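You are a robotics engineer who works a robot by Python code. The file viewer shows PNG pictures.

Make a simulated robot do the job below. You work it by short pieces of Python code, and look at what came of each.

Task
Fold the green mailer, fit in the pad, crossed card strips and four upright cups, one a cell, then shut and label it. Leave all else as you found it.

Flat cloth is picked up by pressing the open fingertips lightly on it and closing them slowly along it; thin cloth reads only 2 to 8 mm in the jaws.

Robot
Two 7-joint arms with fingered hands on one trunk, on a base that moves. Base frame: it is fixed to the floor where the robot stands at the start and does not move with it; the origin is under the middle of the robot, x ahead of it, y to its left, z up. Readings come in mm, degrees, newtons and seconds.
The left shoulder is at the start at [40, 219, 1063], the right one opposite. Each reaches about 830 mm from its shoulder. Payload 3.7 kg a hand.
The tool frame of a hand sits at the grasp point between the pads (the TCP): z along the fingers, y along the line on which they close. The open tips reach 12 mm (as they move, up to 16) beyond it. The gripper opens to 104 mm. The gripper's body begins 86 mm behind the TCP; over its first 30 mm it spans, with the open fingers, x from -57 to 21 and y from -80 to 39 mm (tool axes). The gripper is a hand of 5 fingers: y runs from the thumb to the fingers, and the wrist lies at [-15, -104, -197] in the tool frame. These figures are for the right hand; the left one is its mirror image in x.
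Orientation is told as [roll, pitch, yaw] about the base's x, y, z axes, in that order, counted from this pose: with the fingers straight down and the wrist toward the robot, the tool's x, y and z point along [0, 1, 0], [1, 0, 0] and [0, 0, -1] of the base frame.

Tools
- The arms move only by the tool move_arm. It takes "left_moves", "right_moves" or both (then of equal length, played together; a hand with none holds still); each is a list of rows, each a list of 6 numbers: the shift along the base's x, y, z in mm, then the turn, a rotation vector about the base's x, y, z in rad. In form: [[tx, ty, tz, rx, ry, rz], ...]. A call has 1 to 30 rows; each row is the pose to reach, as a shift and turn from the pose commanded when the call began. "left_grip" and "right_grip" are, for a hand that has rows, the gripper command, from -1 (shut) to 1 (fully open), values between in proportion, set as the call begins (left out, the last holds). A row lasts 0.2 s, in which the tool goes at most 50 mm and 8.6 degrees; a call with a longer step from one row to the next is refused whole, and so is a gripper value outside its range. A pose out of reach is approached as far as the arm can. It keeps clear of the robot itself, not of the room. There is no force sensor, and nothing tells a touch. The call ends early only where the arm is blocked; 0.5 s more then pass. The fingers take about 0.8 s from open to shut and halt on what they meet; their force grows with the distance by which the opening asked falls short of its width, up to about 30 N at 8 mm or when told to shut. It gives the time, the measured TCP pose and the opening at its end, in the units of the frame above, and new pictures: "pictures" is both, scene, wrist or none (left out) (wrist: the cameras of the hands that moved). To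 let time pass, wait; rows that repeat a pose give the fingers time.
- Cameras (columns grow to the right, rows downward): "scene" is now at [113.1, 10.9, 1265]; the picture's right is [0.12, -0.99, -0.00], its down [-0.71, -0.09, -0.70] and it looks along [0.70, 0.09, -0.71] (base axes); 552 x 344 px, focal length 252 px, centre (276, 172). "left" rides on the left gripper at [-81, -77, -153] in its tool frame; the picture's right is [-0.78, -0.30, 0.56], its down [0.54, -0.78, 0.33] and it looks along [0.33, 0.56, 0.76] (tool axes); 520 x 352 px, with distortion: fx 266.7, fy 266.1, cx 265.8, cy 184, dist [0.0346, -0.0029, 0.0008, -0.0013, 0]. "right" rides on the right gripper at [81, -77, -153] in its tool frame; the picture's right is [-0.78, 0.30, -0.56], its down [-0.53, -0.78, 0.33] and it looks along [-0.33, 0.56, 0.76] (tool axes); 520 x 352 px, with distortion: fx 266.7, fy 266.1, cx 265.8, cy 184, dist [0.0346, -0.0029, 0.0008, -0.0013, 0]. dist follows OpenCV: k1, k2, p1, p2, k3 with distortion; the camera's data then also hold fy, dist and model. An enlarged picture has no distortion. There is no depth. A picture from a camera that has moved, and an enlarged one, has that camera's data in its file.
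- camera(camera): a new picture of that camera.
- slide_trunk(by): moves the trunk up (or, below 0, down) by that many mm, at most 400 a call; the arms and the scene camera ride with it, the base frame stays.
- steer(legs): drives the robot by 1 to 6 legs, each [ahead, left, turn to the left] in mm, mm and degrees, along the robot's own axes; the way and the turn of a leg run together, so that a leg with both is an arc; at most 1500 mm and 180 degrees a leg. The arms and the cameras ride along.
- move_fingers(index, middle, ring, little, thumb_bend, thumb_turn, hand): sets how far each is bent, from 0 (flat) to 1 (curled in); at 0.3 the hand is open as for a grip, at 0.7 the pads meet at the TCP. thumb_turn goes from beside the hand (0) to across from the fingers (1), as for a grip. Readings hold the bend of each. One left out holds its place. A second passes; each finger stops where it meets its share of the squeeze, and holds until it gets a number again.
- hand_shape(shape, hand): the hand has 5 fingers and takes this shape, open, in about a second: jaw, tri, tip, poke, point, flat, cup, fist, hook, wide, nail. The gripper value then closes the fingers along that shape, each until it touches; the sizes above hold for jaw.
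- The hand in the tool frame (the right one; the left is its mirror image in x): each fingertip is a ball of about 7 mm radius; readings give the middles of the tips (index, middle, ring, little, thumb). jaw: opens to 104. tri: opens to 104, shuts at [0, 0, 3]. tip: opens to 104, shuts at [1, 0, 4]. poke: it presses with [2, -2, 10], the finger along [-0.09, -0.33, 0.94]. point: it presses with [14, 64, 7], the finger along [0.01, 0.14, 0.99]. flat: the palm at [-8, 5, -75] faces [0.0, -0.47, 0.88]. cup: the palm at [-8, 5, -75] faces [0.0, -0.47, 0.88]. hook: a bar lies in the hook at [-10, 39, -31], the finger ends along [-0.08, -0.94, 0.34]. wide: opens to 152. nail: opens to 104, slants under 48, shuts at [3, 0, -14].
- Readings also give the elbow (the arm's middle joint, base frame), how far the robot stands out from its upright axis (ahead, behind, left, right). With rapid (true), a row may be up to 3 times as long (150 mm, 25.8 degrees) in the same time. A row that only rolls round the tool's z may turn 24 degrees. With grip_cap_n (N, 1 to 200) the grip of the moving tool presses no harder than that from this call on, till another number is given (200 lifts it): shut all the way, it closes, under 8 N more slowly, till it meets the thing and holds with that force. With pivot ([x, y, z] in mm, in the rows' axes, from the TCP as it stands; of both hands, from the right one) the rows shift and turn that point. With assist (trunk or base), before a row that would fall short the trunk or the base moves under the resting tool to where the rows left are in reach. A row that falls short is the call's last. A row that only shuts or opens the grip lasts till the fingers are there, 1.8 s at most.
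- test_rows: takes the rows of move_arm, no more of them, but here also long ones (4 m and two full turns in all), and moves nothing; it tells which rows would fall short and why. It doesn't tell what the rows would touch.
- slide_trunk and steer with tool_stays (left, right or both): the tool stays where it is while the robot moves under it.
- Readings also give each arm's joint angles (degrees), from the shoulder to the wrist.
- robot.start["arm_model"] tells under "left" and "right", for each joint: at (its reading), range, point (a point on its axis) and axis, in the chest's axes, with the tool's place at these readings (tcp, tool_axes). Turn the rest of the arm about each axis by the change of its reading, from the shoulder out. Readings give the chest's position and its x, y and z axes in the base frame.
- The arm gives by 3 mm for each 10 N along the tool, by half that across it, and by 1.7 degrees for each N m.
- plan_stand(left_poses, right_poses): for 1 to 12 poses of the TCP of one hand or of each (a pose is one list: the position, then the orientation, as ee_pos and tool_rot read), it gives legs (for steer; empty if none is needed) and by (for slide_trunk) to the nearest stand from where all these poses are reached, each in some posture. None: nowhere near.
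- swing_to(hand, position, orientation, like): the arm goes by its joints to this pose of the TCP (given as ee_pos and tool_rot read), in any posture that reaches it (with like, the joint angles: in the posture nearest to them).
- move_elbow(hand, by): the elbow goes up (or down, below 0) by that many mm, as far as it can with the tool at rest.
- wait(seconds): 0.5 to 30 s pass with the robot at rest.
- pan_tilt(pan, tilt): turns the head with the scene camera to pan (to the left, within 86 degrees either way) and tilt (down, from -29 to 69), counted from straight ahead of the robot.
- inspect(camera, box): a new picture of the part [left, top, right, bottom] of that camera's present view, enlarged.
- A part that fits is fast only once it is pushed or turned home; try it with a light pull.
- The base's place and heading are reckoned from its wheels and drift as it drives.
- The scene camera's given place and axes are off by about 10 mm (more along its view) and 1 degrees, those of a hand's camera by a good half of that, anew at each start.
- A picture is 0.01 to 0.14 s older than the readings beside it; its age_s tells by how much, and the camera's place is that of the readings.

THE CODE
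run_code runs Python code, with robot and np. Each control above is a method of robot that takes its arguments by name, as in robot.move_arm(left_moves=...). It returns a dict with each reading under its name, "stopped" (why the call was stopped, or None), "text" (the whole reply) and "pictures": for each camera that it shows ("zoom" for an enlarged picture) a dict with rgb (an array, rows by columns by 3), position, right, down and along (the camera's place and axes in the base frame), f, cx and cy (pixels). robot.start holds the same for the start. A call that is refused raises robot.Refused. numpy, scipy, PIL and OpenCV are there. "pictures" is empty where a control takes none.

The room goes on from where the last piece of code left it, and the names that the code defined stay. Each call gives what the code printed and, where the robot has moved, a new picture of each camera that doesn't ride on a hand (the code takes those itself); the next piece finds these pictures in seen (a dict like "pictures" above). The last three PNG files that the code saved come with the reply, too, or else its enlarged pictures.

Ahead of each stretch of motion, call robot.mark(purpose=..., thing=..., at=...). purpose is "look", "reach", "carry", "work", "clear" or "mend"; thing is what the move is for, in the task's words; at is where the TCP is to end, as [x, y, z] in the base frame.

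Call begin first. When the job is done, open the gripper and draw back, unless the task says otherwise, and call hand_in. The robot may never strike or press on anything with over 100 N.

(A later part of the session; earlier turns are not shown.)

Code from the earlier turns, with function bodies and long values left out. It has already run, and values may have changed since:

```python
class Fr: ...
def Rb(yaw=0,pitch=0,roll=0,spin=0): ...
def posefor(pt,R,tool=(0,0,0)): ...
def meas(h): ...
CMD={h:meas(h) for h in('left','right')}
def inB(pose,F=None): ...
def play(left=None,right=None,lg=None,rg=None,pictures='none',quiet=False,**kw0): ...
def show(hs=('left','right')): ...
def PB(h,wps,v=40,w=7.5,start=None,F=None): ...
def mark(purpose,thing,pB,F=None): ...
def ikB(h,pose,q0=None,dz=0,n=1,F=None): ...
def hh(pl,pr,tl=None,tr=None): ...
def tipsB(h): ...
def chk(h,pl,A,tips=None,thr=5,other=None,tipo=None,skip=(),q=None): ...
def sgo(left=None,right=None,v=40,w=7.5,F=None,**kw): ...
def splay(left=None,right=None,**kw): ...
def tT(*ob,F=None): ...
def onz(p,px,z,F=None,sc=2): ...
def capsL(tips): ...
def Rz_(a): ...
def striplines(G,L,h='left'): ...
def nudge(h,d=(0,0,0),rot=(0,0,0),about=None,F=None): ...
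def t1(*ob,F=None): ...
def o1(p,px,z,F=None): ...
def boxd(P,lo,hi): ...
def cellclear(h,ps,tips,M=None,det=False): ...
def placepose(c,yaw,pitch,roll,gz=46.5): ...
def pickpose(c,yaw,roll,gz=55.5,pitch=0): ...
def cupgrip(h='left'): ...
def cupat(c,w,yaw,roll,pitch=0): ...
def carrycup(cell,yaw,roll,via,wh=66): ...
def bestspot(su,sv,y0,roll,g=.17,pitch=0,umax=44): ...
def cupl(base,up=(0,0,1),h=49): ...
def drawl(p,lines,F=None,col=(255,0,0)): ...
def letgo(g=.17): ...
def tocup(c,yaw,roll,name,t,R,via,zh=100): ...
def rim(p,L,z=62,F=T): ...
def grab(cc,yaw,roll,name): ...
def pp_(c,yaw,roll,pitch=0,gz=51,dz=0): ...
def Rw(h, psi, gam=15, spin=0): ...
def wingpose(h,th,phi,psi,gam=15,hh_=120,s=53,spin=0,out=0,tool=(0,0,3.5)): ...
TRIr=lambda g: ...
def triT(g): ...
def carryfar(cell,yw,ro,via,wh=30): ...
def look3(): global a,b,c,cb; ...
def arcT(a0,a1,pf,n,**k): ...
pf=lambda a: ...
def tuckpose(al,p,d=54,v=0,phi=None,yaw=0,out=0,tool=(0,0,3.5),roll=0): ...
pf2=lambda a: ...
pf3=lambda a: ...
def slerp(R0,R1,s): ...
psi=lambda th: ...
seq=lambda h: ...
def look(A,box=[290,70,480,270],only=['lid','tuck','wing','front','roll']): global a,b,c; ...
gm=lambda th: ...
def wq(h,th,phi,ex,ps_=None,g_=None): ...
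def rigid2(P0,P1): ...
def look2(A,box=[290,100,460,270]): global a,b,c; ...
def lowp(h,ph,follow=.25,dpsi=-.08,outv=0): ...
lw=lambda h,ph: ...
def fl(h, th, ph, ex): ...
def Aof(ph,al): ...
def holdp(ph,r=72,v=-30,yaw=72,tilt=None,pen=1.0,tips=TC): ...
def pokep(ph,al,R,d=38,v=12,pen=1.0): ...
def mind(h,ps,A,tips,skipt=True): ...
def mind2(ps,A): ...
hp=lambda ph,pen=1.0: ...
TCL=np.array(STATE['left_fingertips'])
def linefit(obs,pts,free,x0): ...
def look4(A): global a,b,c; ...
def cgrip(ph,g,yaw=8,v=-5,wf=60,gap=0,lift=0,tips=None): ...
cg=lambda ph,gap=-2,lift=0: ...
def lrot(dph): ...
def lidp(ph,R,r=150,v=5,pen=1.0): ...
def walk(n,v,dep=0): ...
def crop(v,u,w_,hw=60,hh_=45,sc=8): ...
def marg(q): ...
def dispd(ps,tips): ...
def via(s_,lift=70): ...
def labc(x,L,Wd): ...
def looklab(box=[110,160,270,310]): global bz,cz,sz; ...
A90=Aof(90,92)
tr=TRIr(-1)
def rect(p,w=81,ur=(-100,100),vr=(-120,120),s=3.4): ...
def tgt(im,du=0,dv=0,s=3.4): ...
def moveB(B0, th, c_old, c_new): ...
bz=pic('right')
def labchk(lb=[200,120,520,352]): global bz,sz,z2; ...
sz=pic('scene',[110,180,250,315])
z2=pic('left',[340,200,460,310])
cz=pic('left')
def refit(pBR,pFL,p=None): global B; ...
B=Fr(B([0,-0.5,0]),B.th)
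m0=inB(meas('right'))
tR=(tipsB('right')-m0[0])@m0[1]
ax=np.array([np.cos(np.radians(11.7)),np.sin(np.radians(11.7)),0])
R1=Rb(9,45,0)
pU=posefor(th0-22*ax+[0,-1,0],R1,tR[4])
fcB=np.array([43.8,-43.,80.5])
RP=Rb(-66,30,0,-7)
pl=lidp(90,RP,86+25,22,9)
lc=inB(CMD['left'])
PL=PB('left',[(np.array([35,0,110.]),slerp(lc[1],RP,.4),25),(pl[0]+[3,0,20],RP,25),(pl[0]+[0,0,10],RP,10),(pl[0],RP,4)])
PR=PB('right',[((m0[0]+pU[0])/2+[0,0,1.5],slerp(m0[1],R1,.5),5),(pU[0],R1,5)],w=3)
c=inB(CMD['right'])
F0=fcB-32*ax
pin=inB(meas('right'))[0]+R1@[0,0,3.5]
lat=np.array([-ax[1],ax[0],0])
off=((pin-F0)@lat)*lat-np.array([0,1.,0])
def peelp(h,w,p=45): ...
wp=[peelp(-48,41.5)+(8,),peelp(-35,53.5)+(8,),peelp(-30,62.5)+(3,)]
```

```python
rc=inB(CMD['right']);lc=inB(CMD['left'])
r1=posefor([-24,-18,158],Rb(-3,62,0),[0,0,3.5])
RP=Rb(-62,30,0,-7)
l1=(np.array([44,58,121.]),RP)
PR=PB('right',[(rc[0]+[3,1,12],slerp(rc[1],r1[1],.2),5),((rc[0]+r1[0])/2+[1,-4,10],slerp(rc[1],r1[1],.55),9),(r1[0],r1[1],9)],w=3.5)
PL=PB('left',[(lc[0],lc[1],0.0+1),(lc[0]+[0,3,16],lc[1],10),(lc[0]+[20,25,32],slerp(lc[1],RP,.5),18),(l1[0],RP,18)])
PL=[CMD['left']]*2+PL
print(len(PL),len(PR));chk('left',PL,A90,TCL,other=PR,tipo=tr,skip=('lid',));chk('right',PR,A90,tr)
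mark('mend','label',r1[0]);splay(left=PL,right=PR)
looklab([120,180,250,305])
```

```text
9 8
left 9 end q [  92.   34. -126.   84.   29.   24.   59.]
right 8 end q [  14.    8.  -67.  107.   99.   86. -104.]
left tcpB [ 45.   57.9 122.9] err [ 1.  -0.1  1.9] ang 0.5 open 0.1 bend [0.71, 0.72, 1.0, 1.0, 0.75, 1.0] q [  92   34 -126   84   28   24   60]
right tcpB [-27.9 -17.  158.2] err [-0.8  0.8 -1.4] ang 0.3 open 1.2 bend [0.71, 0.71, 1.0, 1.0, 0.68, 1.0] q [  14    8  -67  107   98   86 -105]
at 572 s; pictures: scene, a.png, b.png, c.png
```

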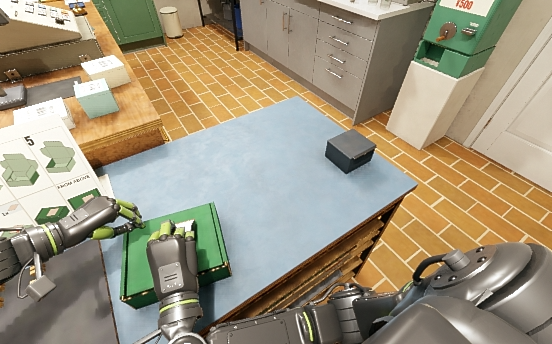

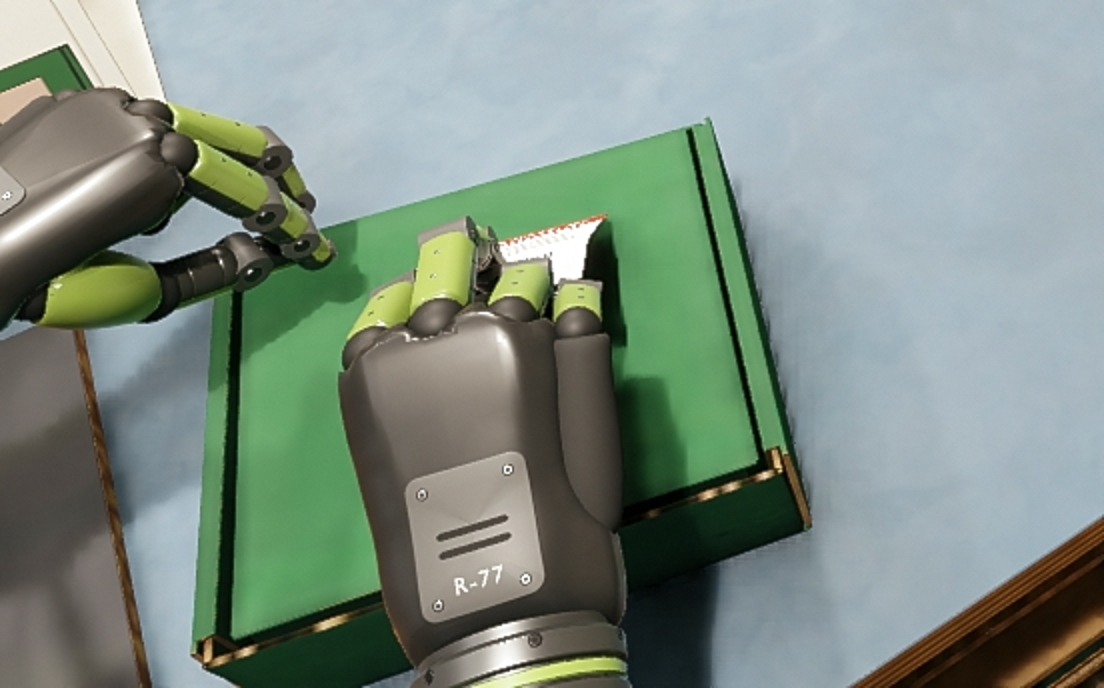

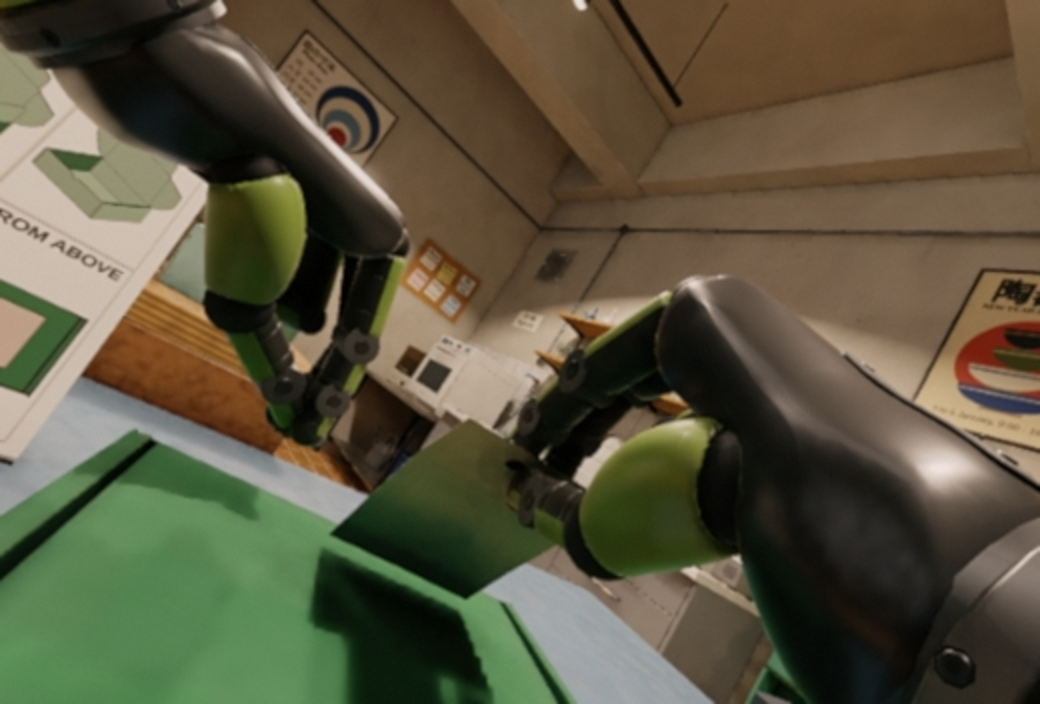

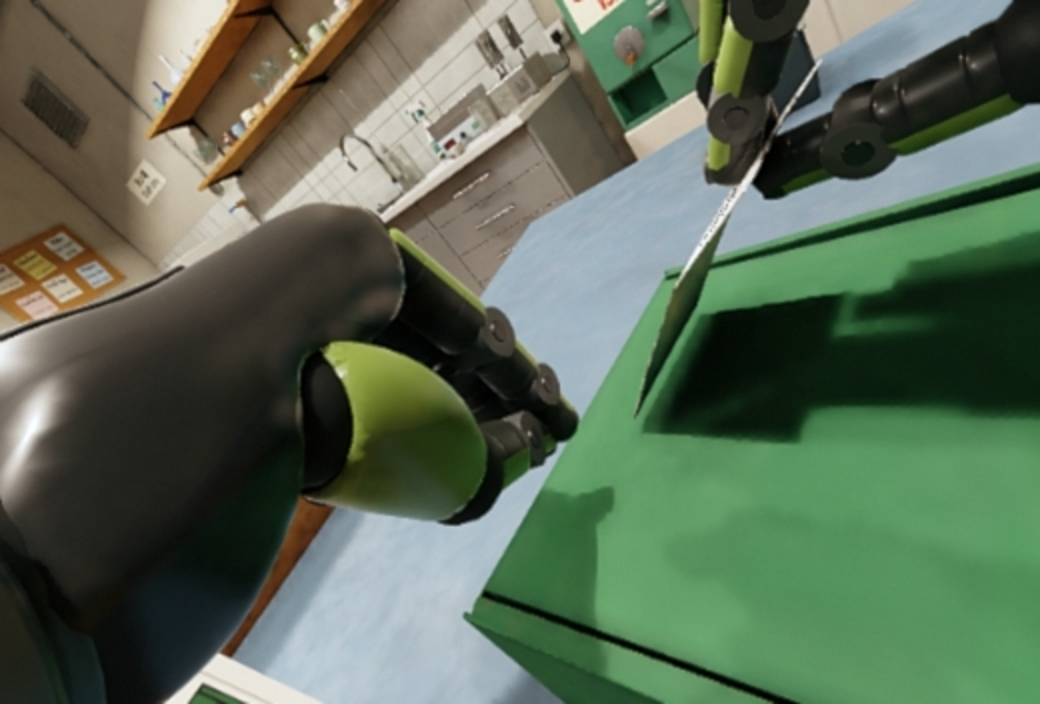

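```python
refit((707,118),(192,652))
X,_=tT((cz,(635,418)),(bz,(331,534)),F=B);print('farL',X,_)
print('scene farR',onz(sz,(606,214),X[2],B).round(1),'right farR',onz(bz,(466,598),X[2],B).round(1),onz(bz,(331,534),X[2],B).round(1))
print('r+l BL',tT((cz,(465,615)),(bz,(135,430)),F=B),'BR',tT((cz,(666,272)),(bz,(506,603)),F=B))
print(inB(meas('right'))[0],tipsB('right'))
tgt(rect(sz),0,-4.6).save('a.png');tgt(rect(cz,80),-2,1).save('b.png')
```

```text
turn -0.7 shift [-1.4  0.1  0. ] diag 273.5 276.0 in T [177.  54.   4.] -14.9
farL [45.1 16.5 85.3] [1.2, 1.2]
scene farR [ 46.  -61.8  85.3] right farR [ 39.4 -53.6  85.3] [42.4 18.  85.3]
r+l BL (array([ 86.3, 106.2,  78.2]), [1.0, 1.0]) BR (array([  82.7, -102.4,   79.7]), [1.9, 1.9])
[-26.32 -17.5  158.22] [[-22.1  -9.2 159.4]
 [-23.3 -26.7 159.2]
 [-88.1 -40.  184.8]
 [-91.4 -51.9 185.6]
 [-28.2 -17.8 150.1]]
at 572 s; pictures: a.png, b.png
```

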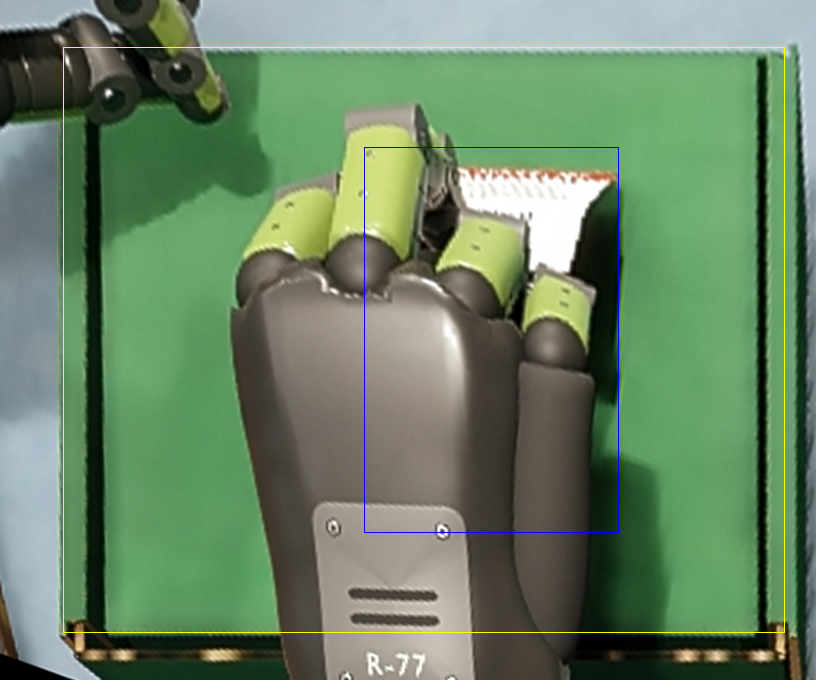

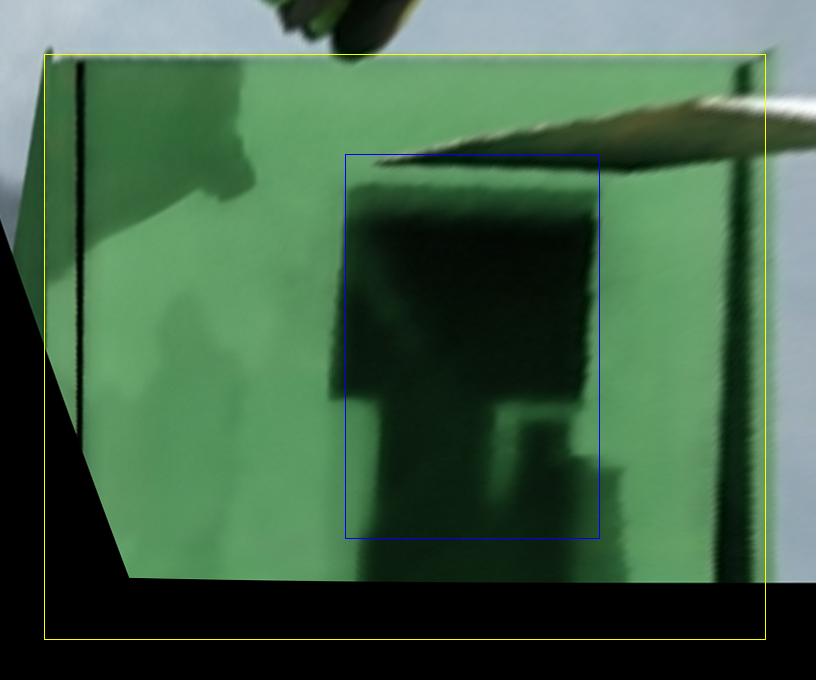

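```python
yw=-3.2
wp=[posefor([u,-18.5,w],Rb(yw,p,0),[0,0,3.5])+(s,) for u,w,p,s in [(-17,155,62,6),(-16.5,150.5,62,5),(-25,136,61,9),(-32,121,59,9),(-35.5,111,57,8),(-38,104,56,6)]]
mark('mend','label',wp[-1][0])
sgo(right=wp,w=3)
labchk([220,90,520,330]);tgt(rect(z2,80.5),-2,1).save('b.png')
```

```text
right tcpB [-40.3 -17.9 108.4] err [0.6 0.4 2.5] ang 0.2 open 0.0 bend [0.71, 0.71, 1.0, 1.0, 0.69, 1.0] q [  10    7  -68  103  100   87 -100]
at 575 s; pictures: scene, a.png, c.png, b.png
```

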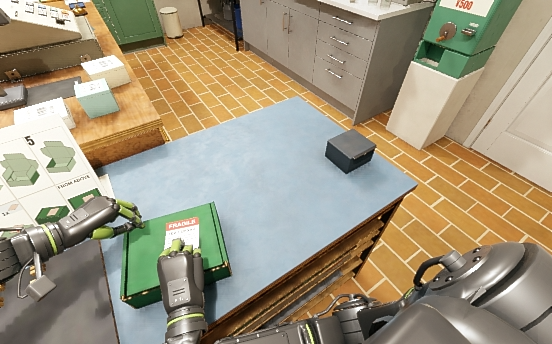

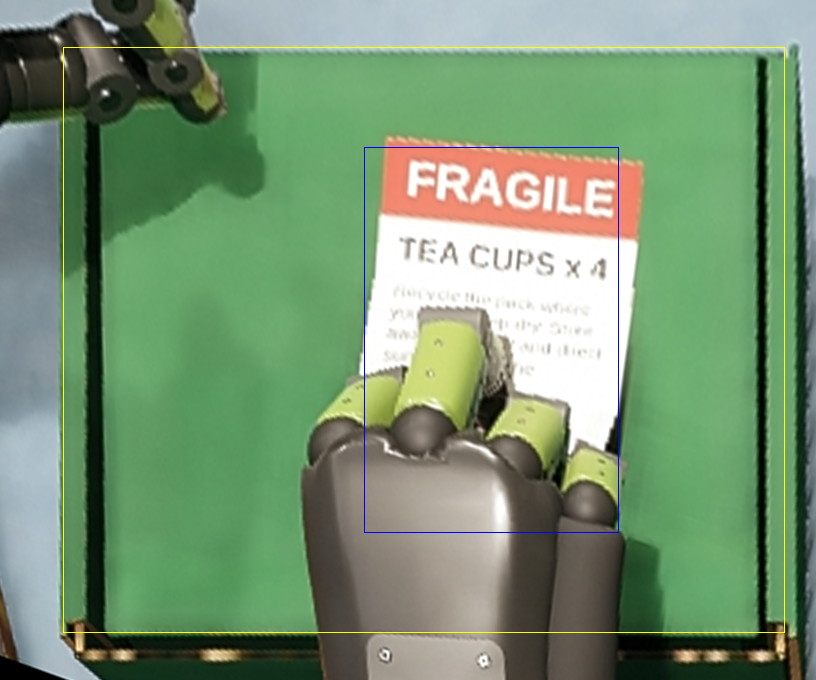

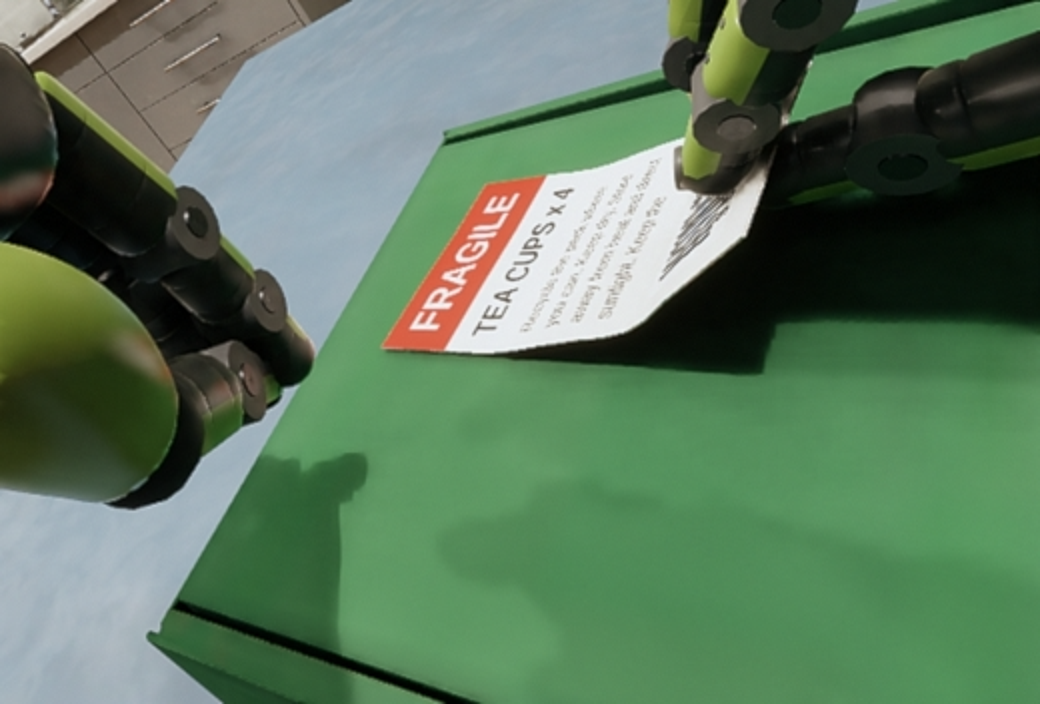

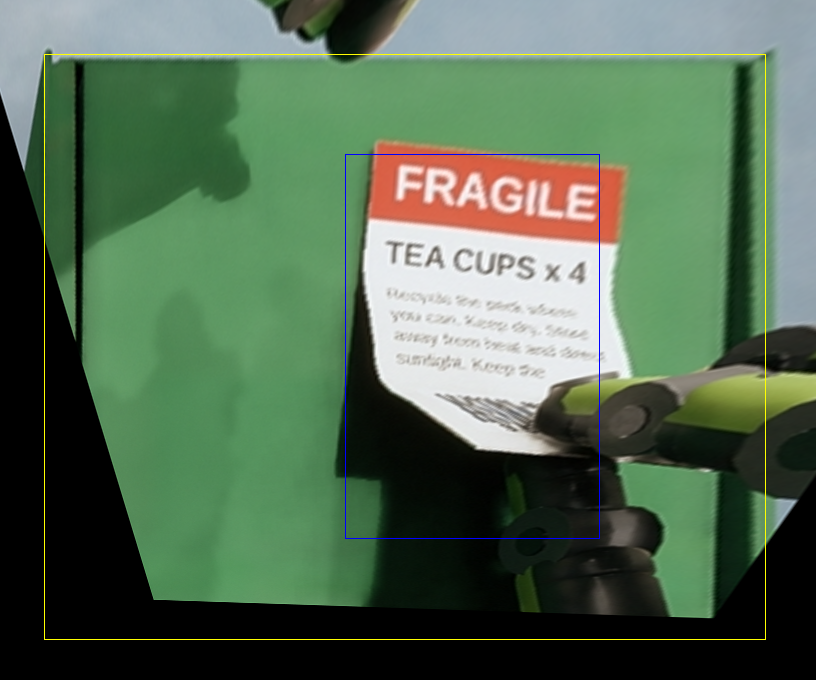

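```python
wp=[posefor([-37.8,-19.3,103],Rb(3.0,56,0),[0,0,3.5])+(2.5,)]
mark('mend','label',wp[-1][0])
sgo(right=wp,w=1.7)
labchk([220,90,520,330]);tgt(rect(z2,80.5),-2,1).save('b.png')
```

```text
right tcpB [-40.7 -19.9 105.1] err [-0.  -0.4  0.2] ang 0.5 open 1.9 bend [0.71, 0.72, 1.0, 1.0, 0.68, 1.0] q [  10   11  -68  107  102   82 -100]
at 576 s; pictures: scene, a.png, c.png, b.png
```

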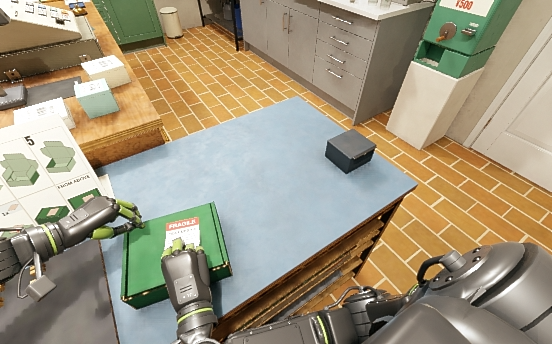

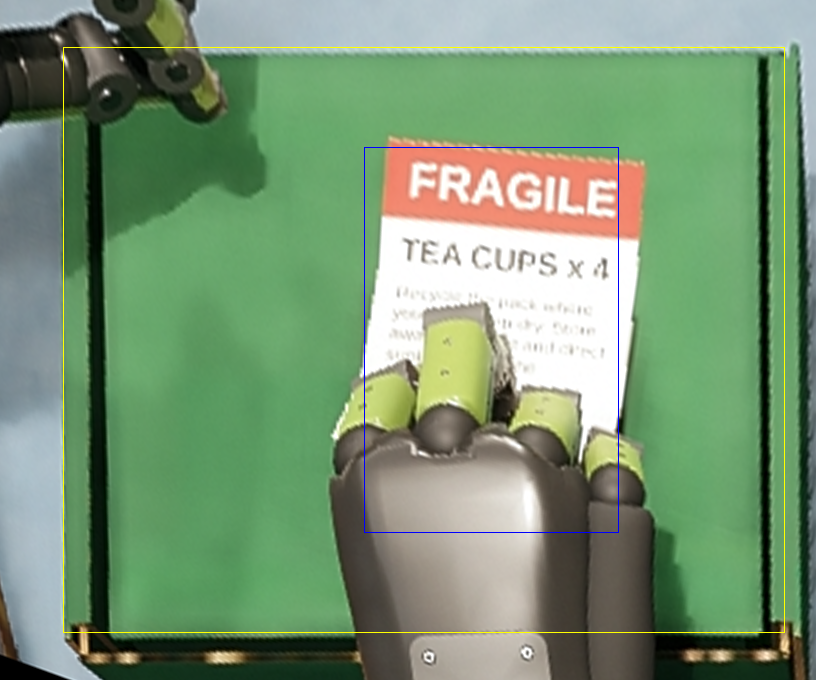

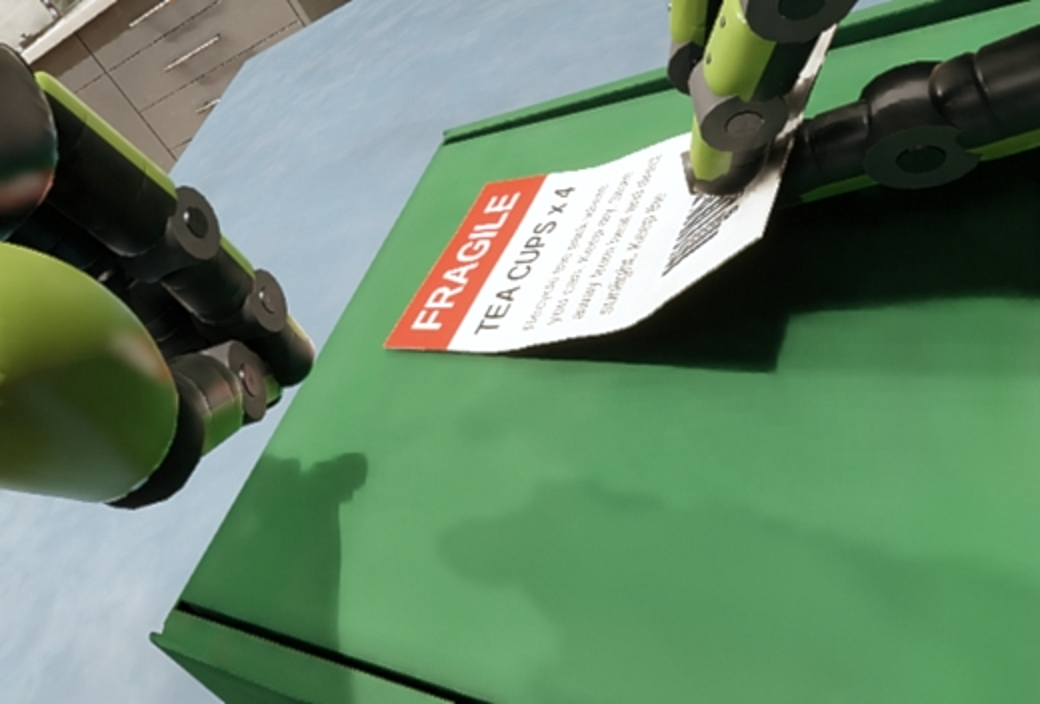

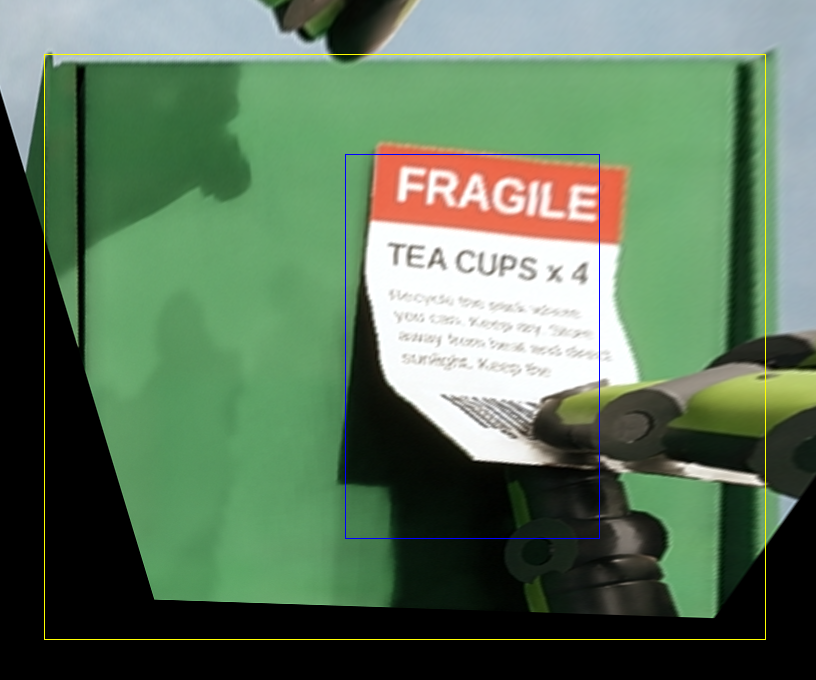

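```python
B=Fr(B([-0.5,-0.5,0]),B.th+np.radians(0.2))
pl=lidp(90,RP,86-25,42,12);rc=inB(CMD['right']);print(hh(pl,rc,TCL,tr),(TCL[[0,1,4]]@RP.T+pl[0]).round(1))
PL=PB('left',[(pl[0]+[2,2,16],RP,14),(pl[0]+[0,0,9],RP,7),(pl[0],RP,4)])
mark('mend','label',pl[0]);splay(left=PL)
p2=posefor(rc[0]+rc[1]@[0,0,3.5]+[0,-7.5,0],Rb(2,56,0),[0,0,3.5])
mark('mend','label',p2[0]);sgo(right=[p2+(1.6,)])
show(['left'])
labchk([220,90,520,330]);tgt(rect(z2,80.5),-2,1).save('b.png')
```

```text
f0-t0 55 [[17.8 36.  77.1]
 [32.3 47.9 76.2]
 [23.5 44.  77.5]]
left tcpB [24.5 44.1 87.4] err [0.5 0.4 8.3] ang 0.6 open 0.1 bend [0.71, 0.72, 1.0, 1.0, 0.75, 1.0] q [  84   36 -121   87   28   20   53]
right tcpB [-42.5 -25.8 105.1] err [-2.2  0.5  0.2] ang 0.3 open 0.8 bend [0.71, 0.71, 1.0, 1.0, 0.68, 1.0] q [ 10  12 -68 107 102  82 -99]
left tcpB [24.5 44.1 87.4] err [0.5 0.4 8.3] ang 0.5 open 0.1 bend [0.71, 0.72, 1.0, 1.0, 0.75, 1.0] q [  84   36 -121   87   28   20   53]
at 579 s; pictures: scene, a.png, c.png, b.png
```

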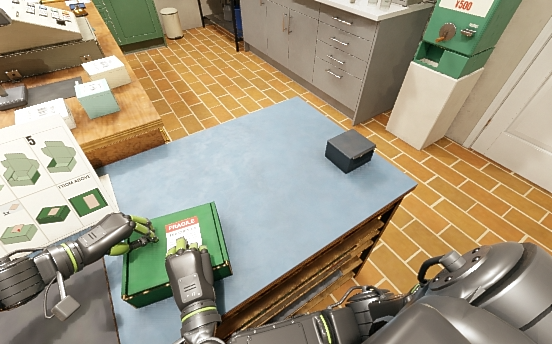

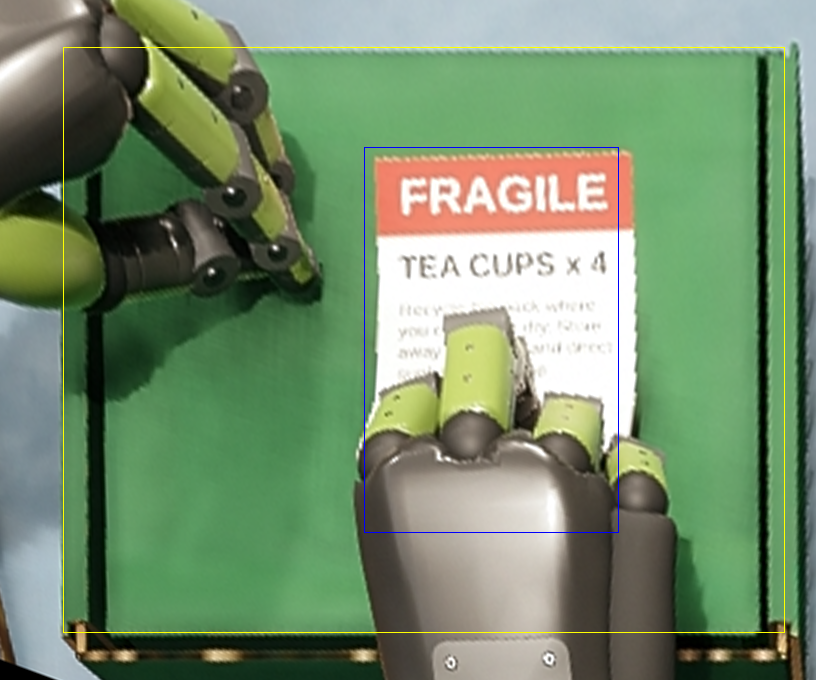

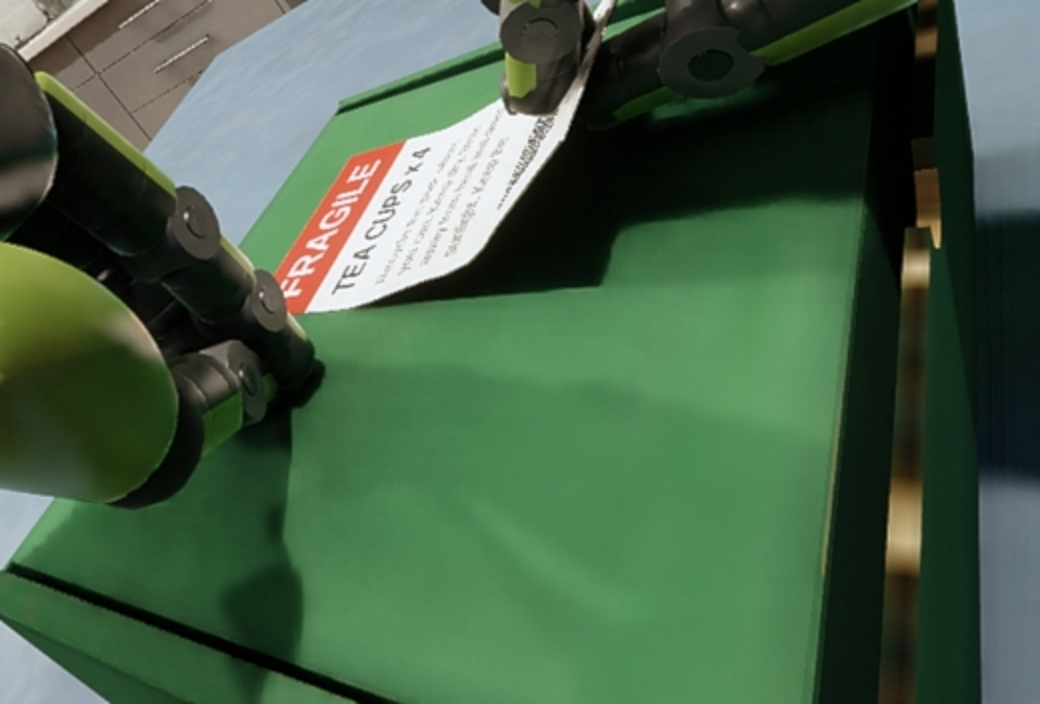

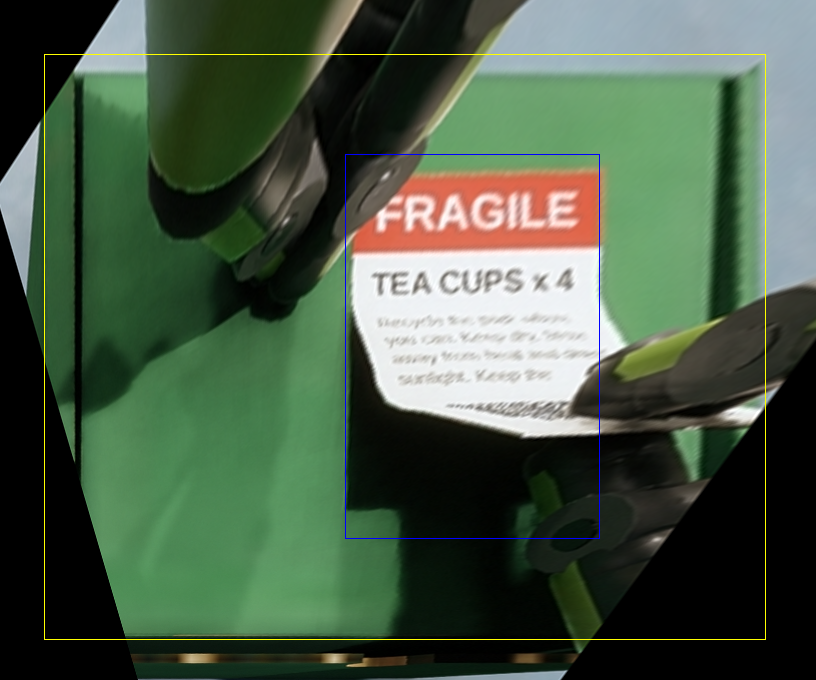

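```python
RP=Rb(-66,30,0,-7)
lc=inB(CMD['left']);rc=inB(CMD['right'])
pa=lidp(90,RP,86-42,-20,11);pb=lidp(90,RP,86-16,-20,13)
for p_ in (pa,pb): print(ikB('left',p_)[0].round(),hh(p_,rc,TCL,tr),(TCL[[0,1,4]]@RP.T+p_[0]).round(1))
up=lambda p_,h:(p_[0]+[0,0,h],p_[1])
PL=PB('left',[up(lc,19)+(10,),((lc[0]+pa[0])/2+[0,0,24],slerp(lc[1],RP,.5),20),up(pa,17)+(20,),pa+(5,)])
mark('work','label',pa[0]);splay(left=PL)
PL=PB('left',[up(pa,16)+(10,),up(pb,20)+(14,),pb+(5,)])
mark('work','label',pb[0]);splay(left=PL)
show(['right']);print(tipsB('left'),tipsB('right'))
labchk([220,90,520,330])
```

```text
[  84.   25. -122.   80.   29.   20.   55.] th-t0 42 [[ 34.4 -25.5  78.1]
 [ 49.7 -14.6  77.2]
 [ 40.6 -17.9  78.5]]
[  82.   29. -120.   87.   29.   16.   52.] th-t0 24 [[  8.4 -25.5  76.1]
 [ 23.7 -14.6  75.2]
 [ 14.6 -17.9  76.5]]
left tcpB [ 40.7 -19.2  88.9] err [-0.4 -1.   8.8] ang 0.5 open 0.1 bend [0.71, 0.72, 1.0, 1.0, 0.75, 1.0] q [  84   26 -121   82   28   20   56]
left tcpB [ 15.4 -19.6  87.3] err [ 0.4 -1.4  9.2] ang 0.6 open 0.1 bend [0.71, 0.72, 1.0, 1.0, 0.75, 1.0] q [  83   30 -119   88   27   16   53]
right tcpB [-40.1 -27.4 105.2] err [ 0.2 -1.1  0.3] ang 0.3 open 0.8 bend [0.71, 0.71, 1.0, 1.0, 0.68, 1.0] q [ 10  12 -68 107 102  82 -99]
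[[  8.7 -26.9  85.3]
 [ 25.  -16.   85. ]
 [ 21.9  25.9 140.6]
 [ 30.1  34.7 142.8]
 [ 15.6 -19.3  87.6]] [[-36.2 -19.8 105.4]
 [-35.5 -36.3 106.4]
 [-97.  -54.3 137.8]
 [-99.4 -66.4 138.9]
 [-43.3 -27.2  97.5]]
at 583 s; pictures: scene, a.png, c.png, b.png
```

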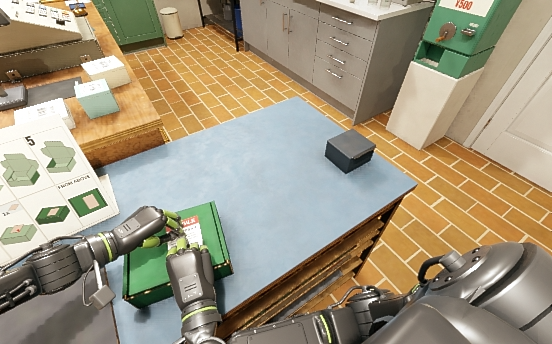

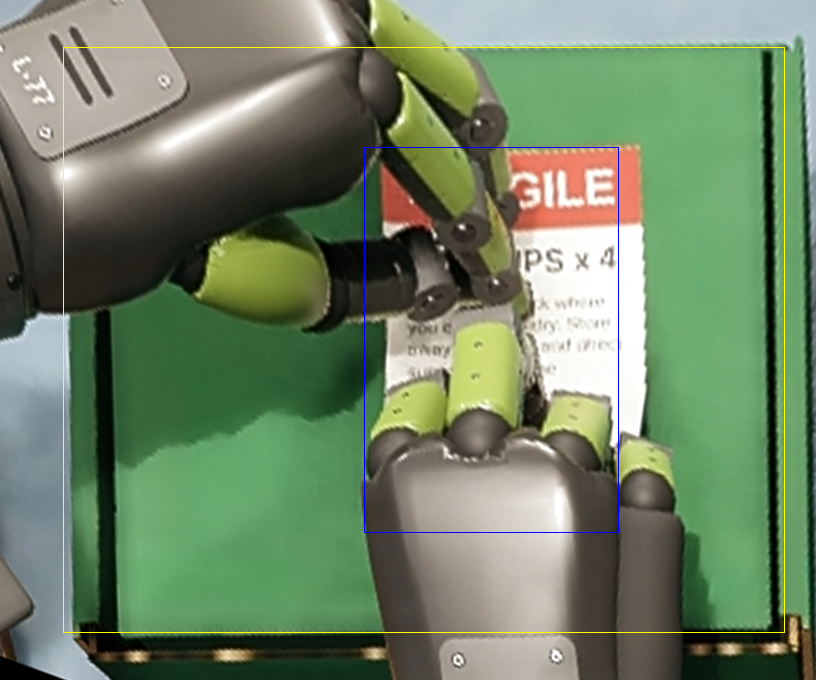

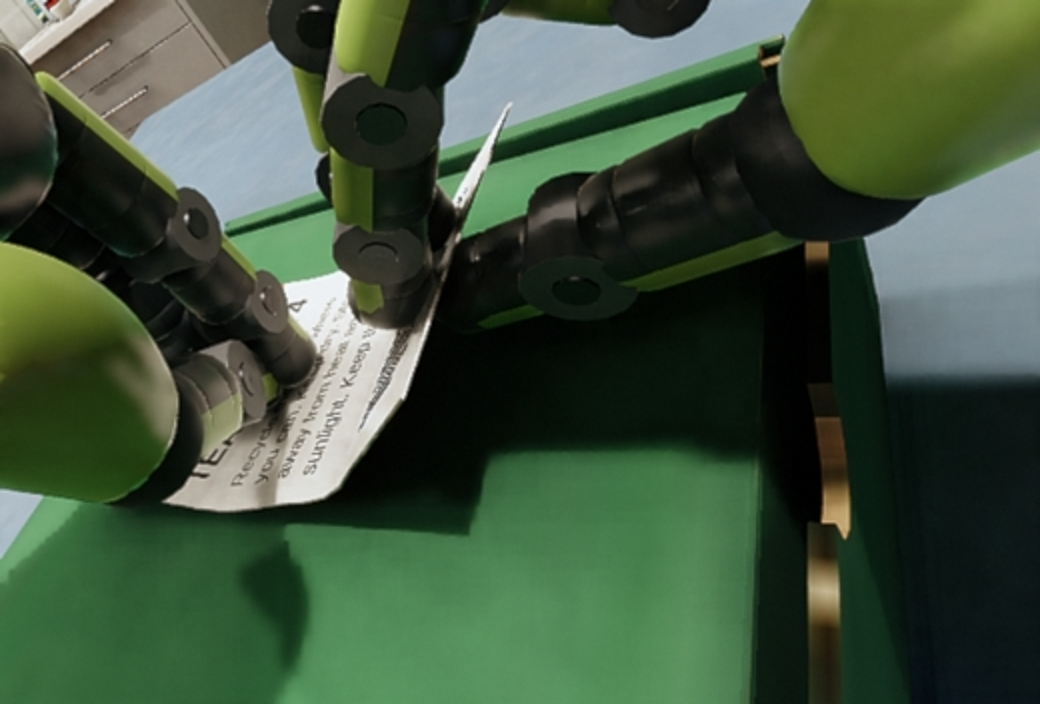

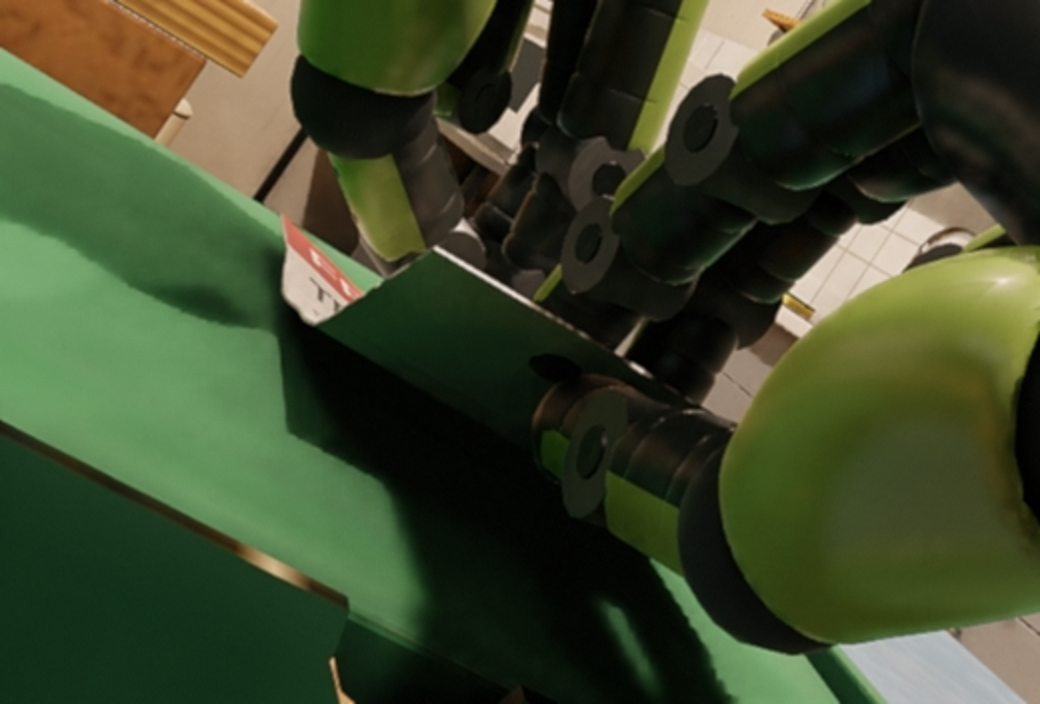

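```python
rc=inB(CMD['right'])
mark('clear','label',rc[0]+[-20,0,3])
play(right=[CMD['right']],rg=-0.83);print(tipsB('right'))
sgo(right=[(rc[0]+[-18,0,3],rc[1],3.6)])
show(['left']);print(tipsB('right'))
labchk([220,90,520,330])
```

```text
right tcpB [-39.7 -28.1 104. ] err [ 0.6 -1.8 -0.9] ang 0.3 open 9.5 bend [0.7, 0.7, 1.0, 1.0, 0.65, 1.0] q [ 10  12 -68 107 102  82 -99]
[[-34.  -20.6 108.1]
 [-32.1 -37.1 109.4]
 [-96.6 -55.1 136.6]
 [-98.9 -67.2 137.7]
 [-44.4 -28.4  92.1]]
right tcpB [-54.7 -26.7 106.8] err [ 3.6 -0.4 -1.1] ang 0.4 open 9.2 bend [0.7, 0.7, 1.0, 1.0, 0.65, 1.0] q [   9   12  -70  108  101   84 -100]
left tcpB [ 15.4 -23.1  86.4] err [ 0.3 -4.9  8.3] ang 0.7 open 0.1 bend [0.71, 0.73, 1.0, 1.0, 0.78, 1.0] q [  82   30 -118   88   27   16   53]
[[ -49.1  -19.2  110.9]
 [ -47.2  -35.7  112.3]
 [-111.6  -53.5  139.4]
 [-114.   -65.6  140.5]
 [ -59.2  -27.6   95.9]]
at 586 s; pictures: scene, a.png, c.png, b.png
```

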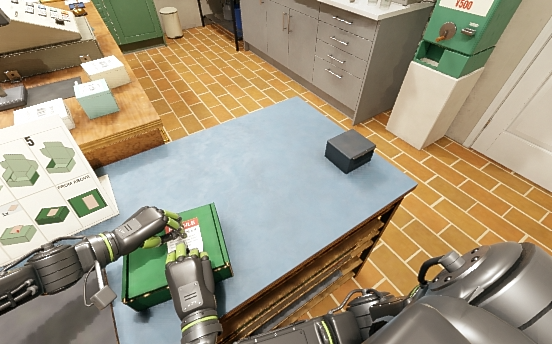

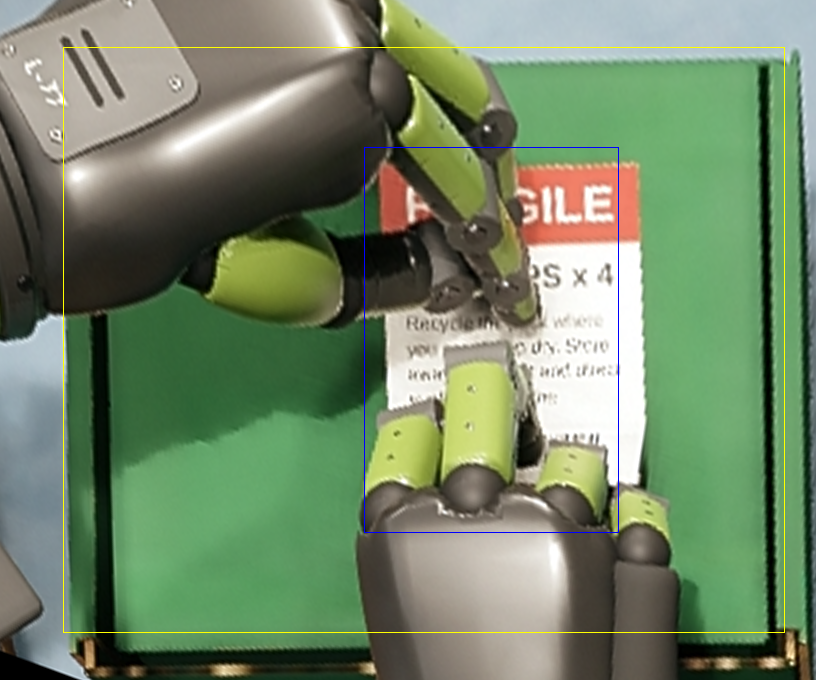

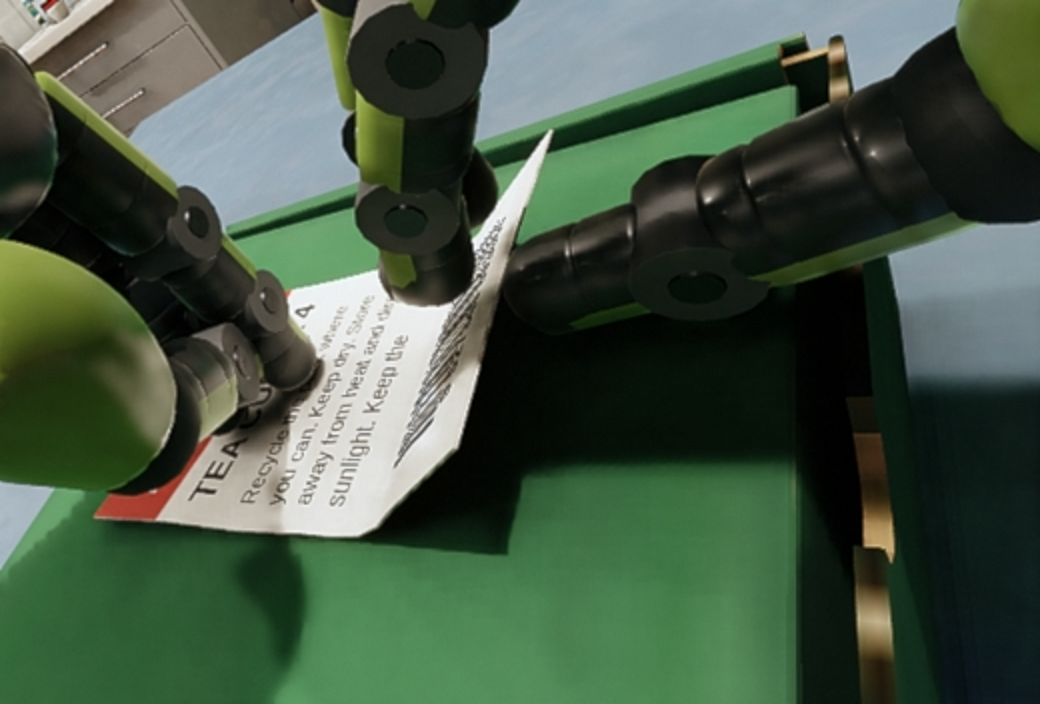

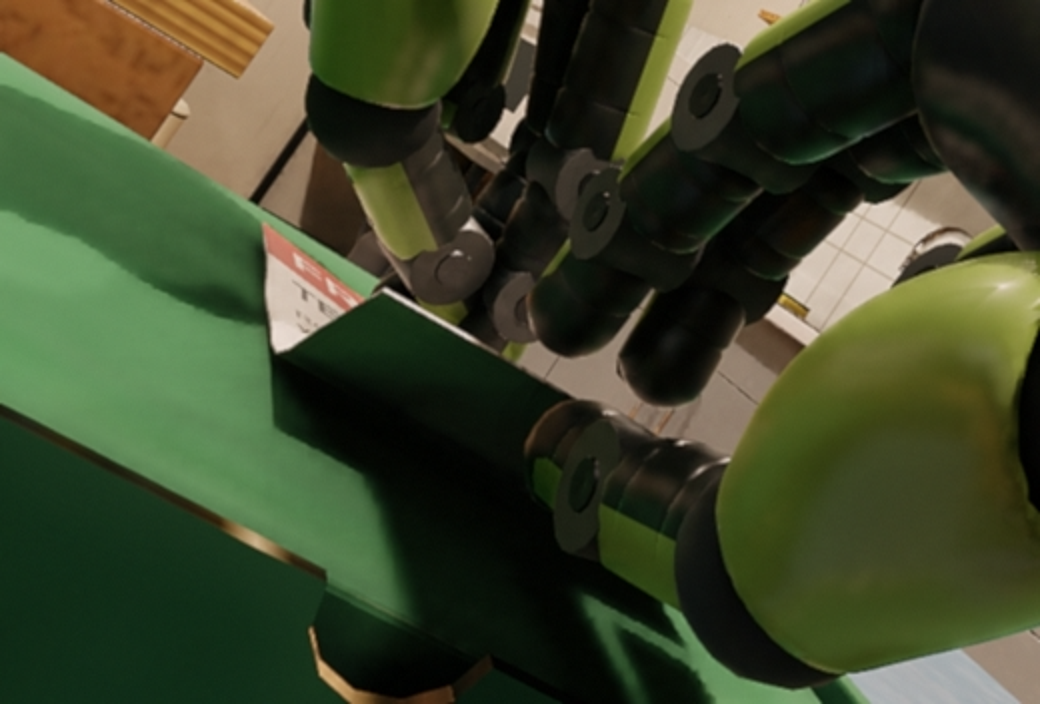

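```python
rc=inB(CMD['right'])
mark('clear','label',rc[0]+[-14,0,0])
sgo(right=[(rc[0]+[-14,0,0],rc[1],3.6)])
show(['left']);print(tipsB('right'))
labchk([220,90,520,330])
```

```text
right tcpB [-71.7 -24.9 106.1] err [ 0.5  1.3 -1.8] ang 0.4 open 10.4 bend [0.68, 0.67, 0.95, 0.96, 0.66, 1.0] q [   8   11  -71  109   99   85 -100]
left tcpB [ 15.4 -22.8  86.3] err [ 0.3 -4.6  8.2] ang 0.7 open 0.1 bend [0.72, 0.74, 1.0, 1.0, 0.78, 1.0] q [  82   30 -118   88   27   16   53]
[[ -63.5  -16.5  114.2]
 [ -61.7  -33.2  114. ]
 [-121.7  -51.2  131.5]
 [-126.7  -62.6  134.5]
 [ -75.6  -24.7   94.3]]
at 588 s; pictures: scene, a.png, c.png, b.png
```

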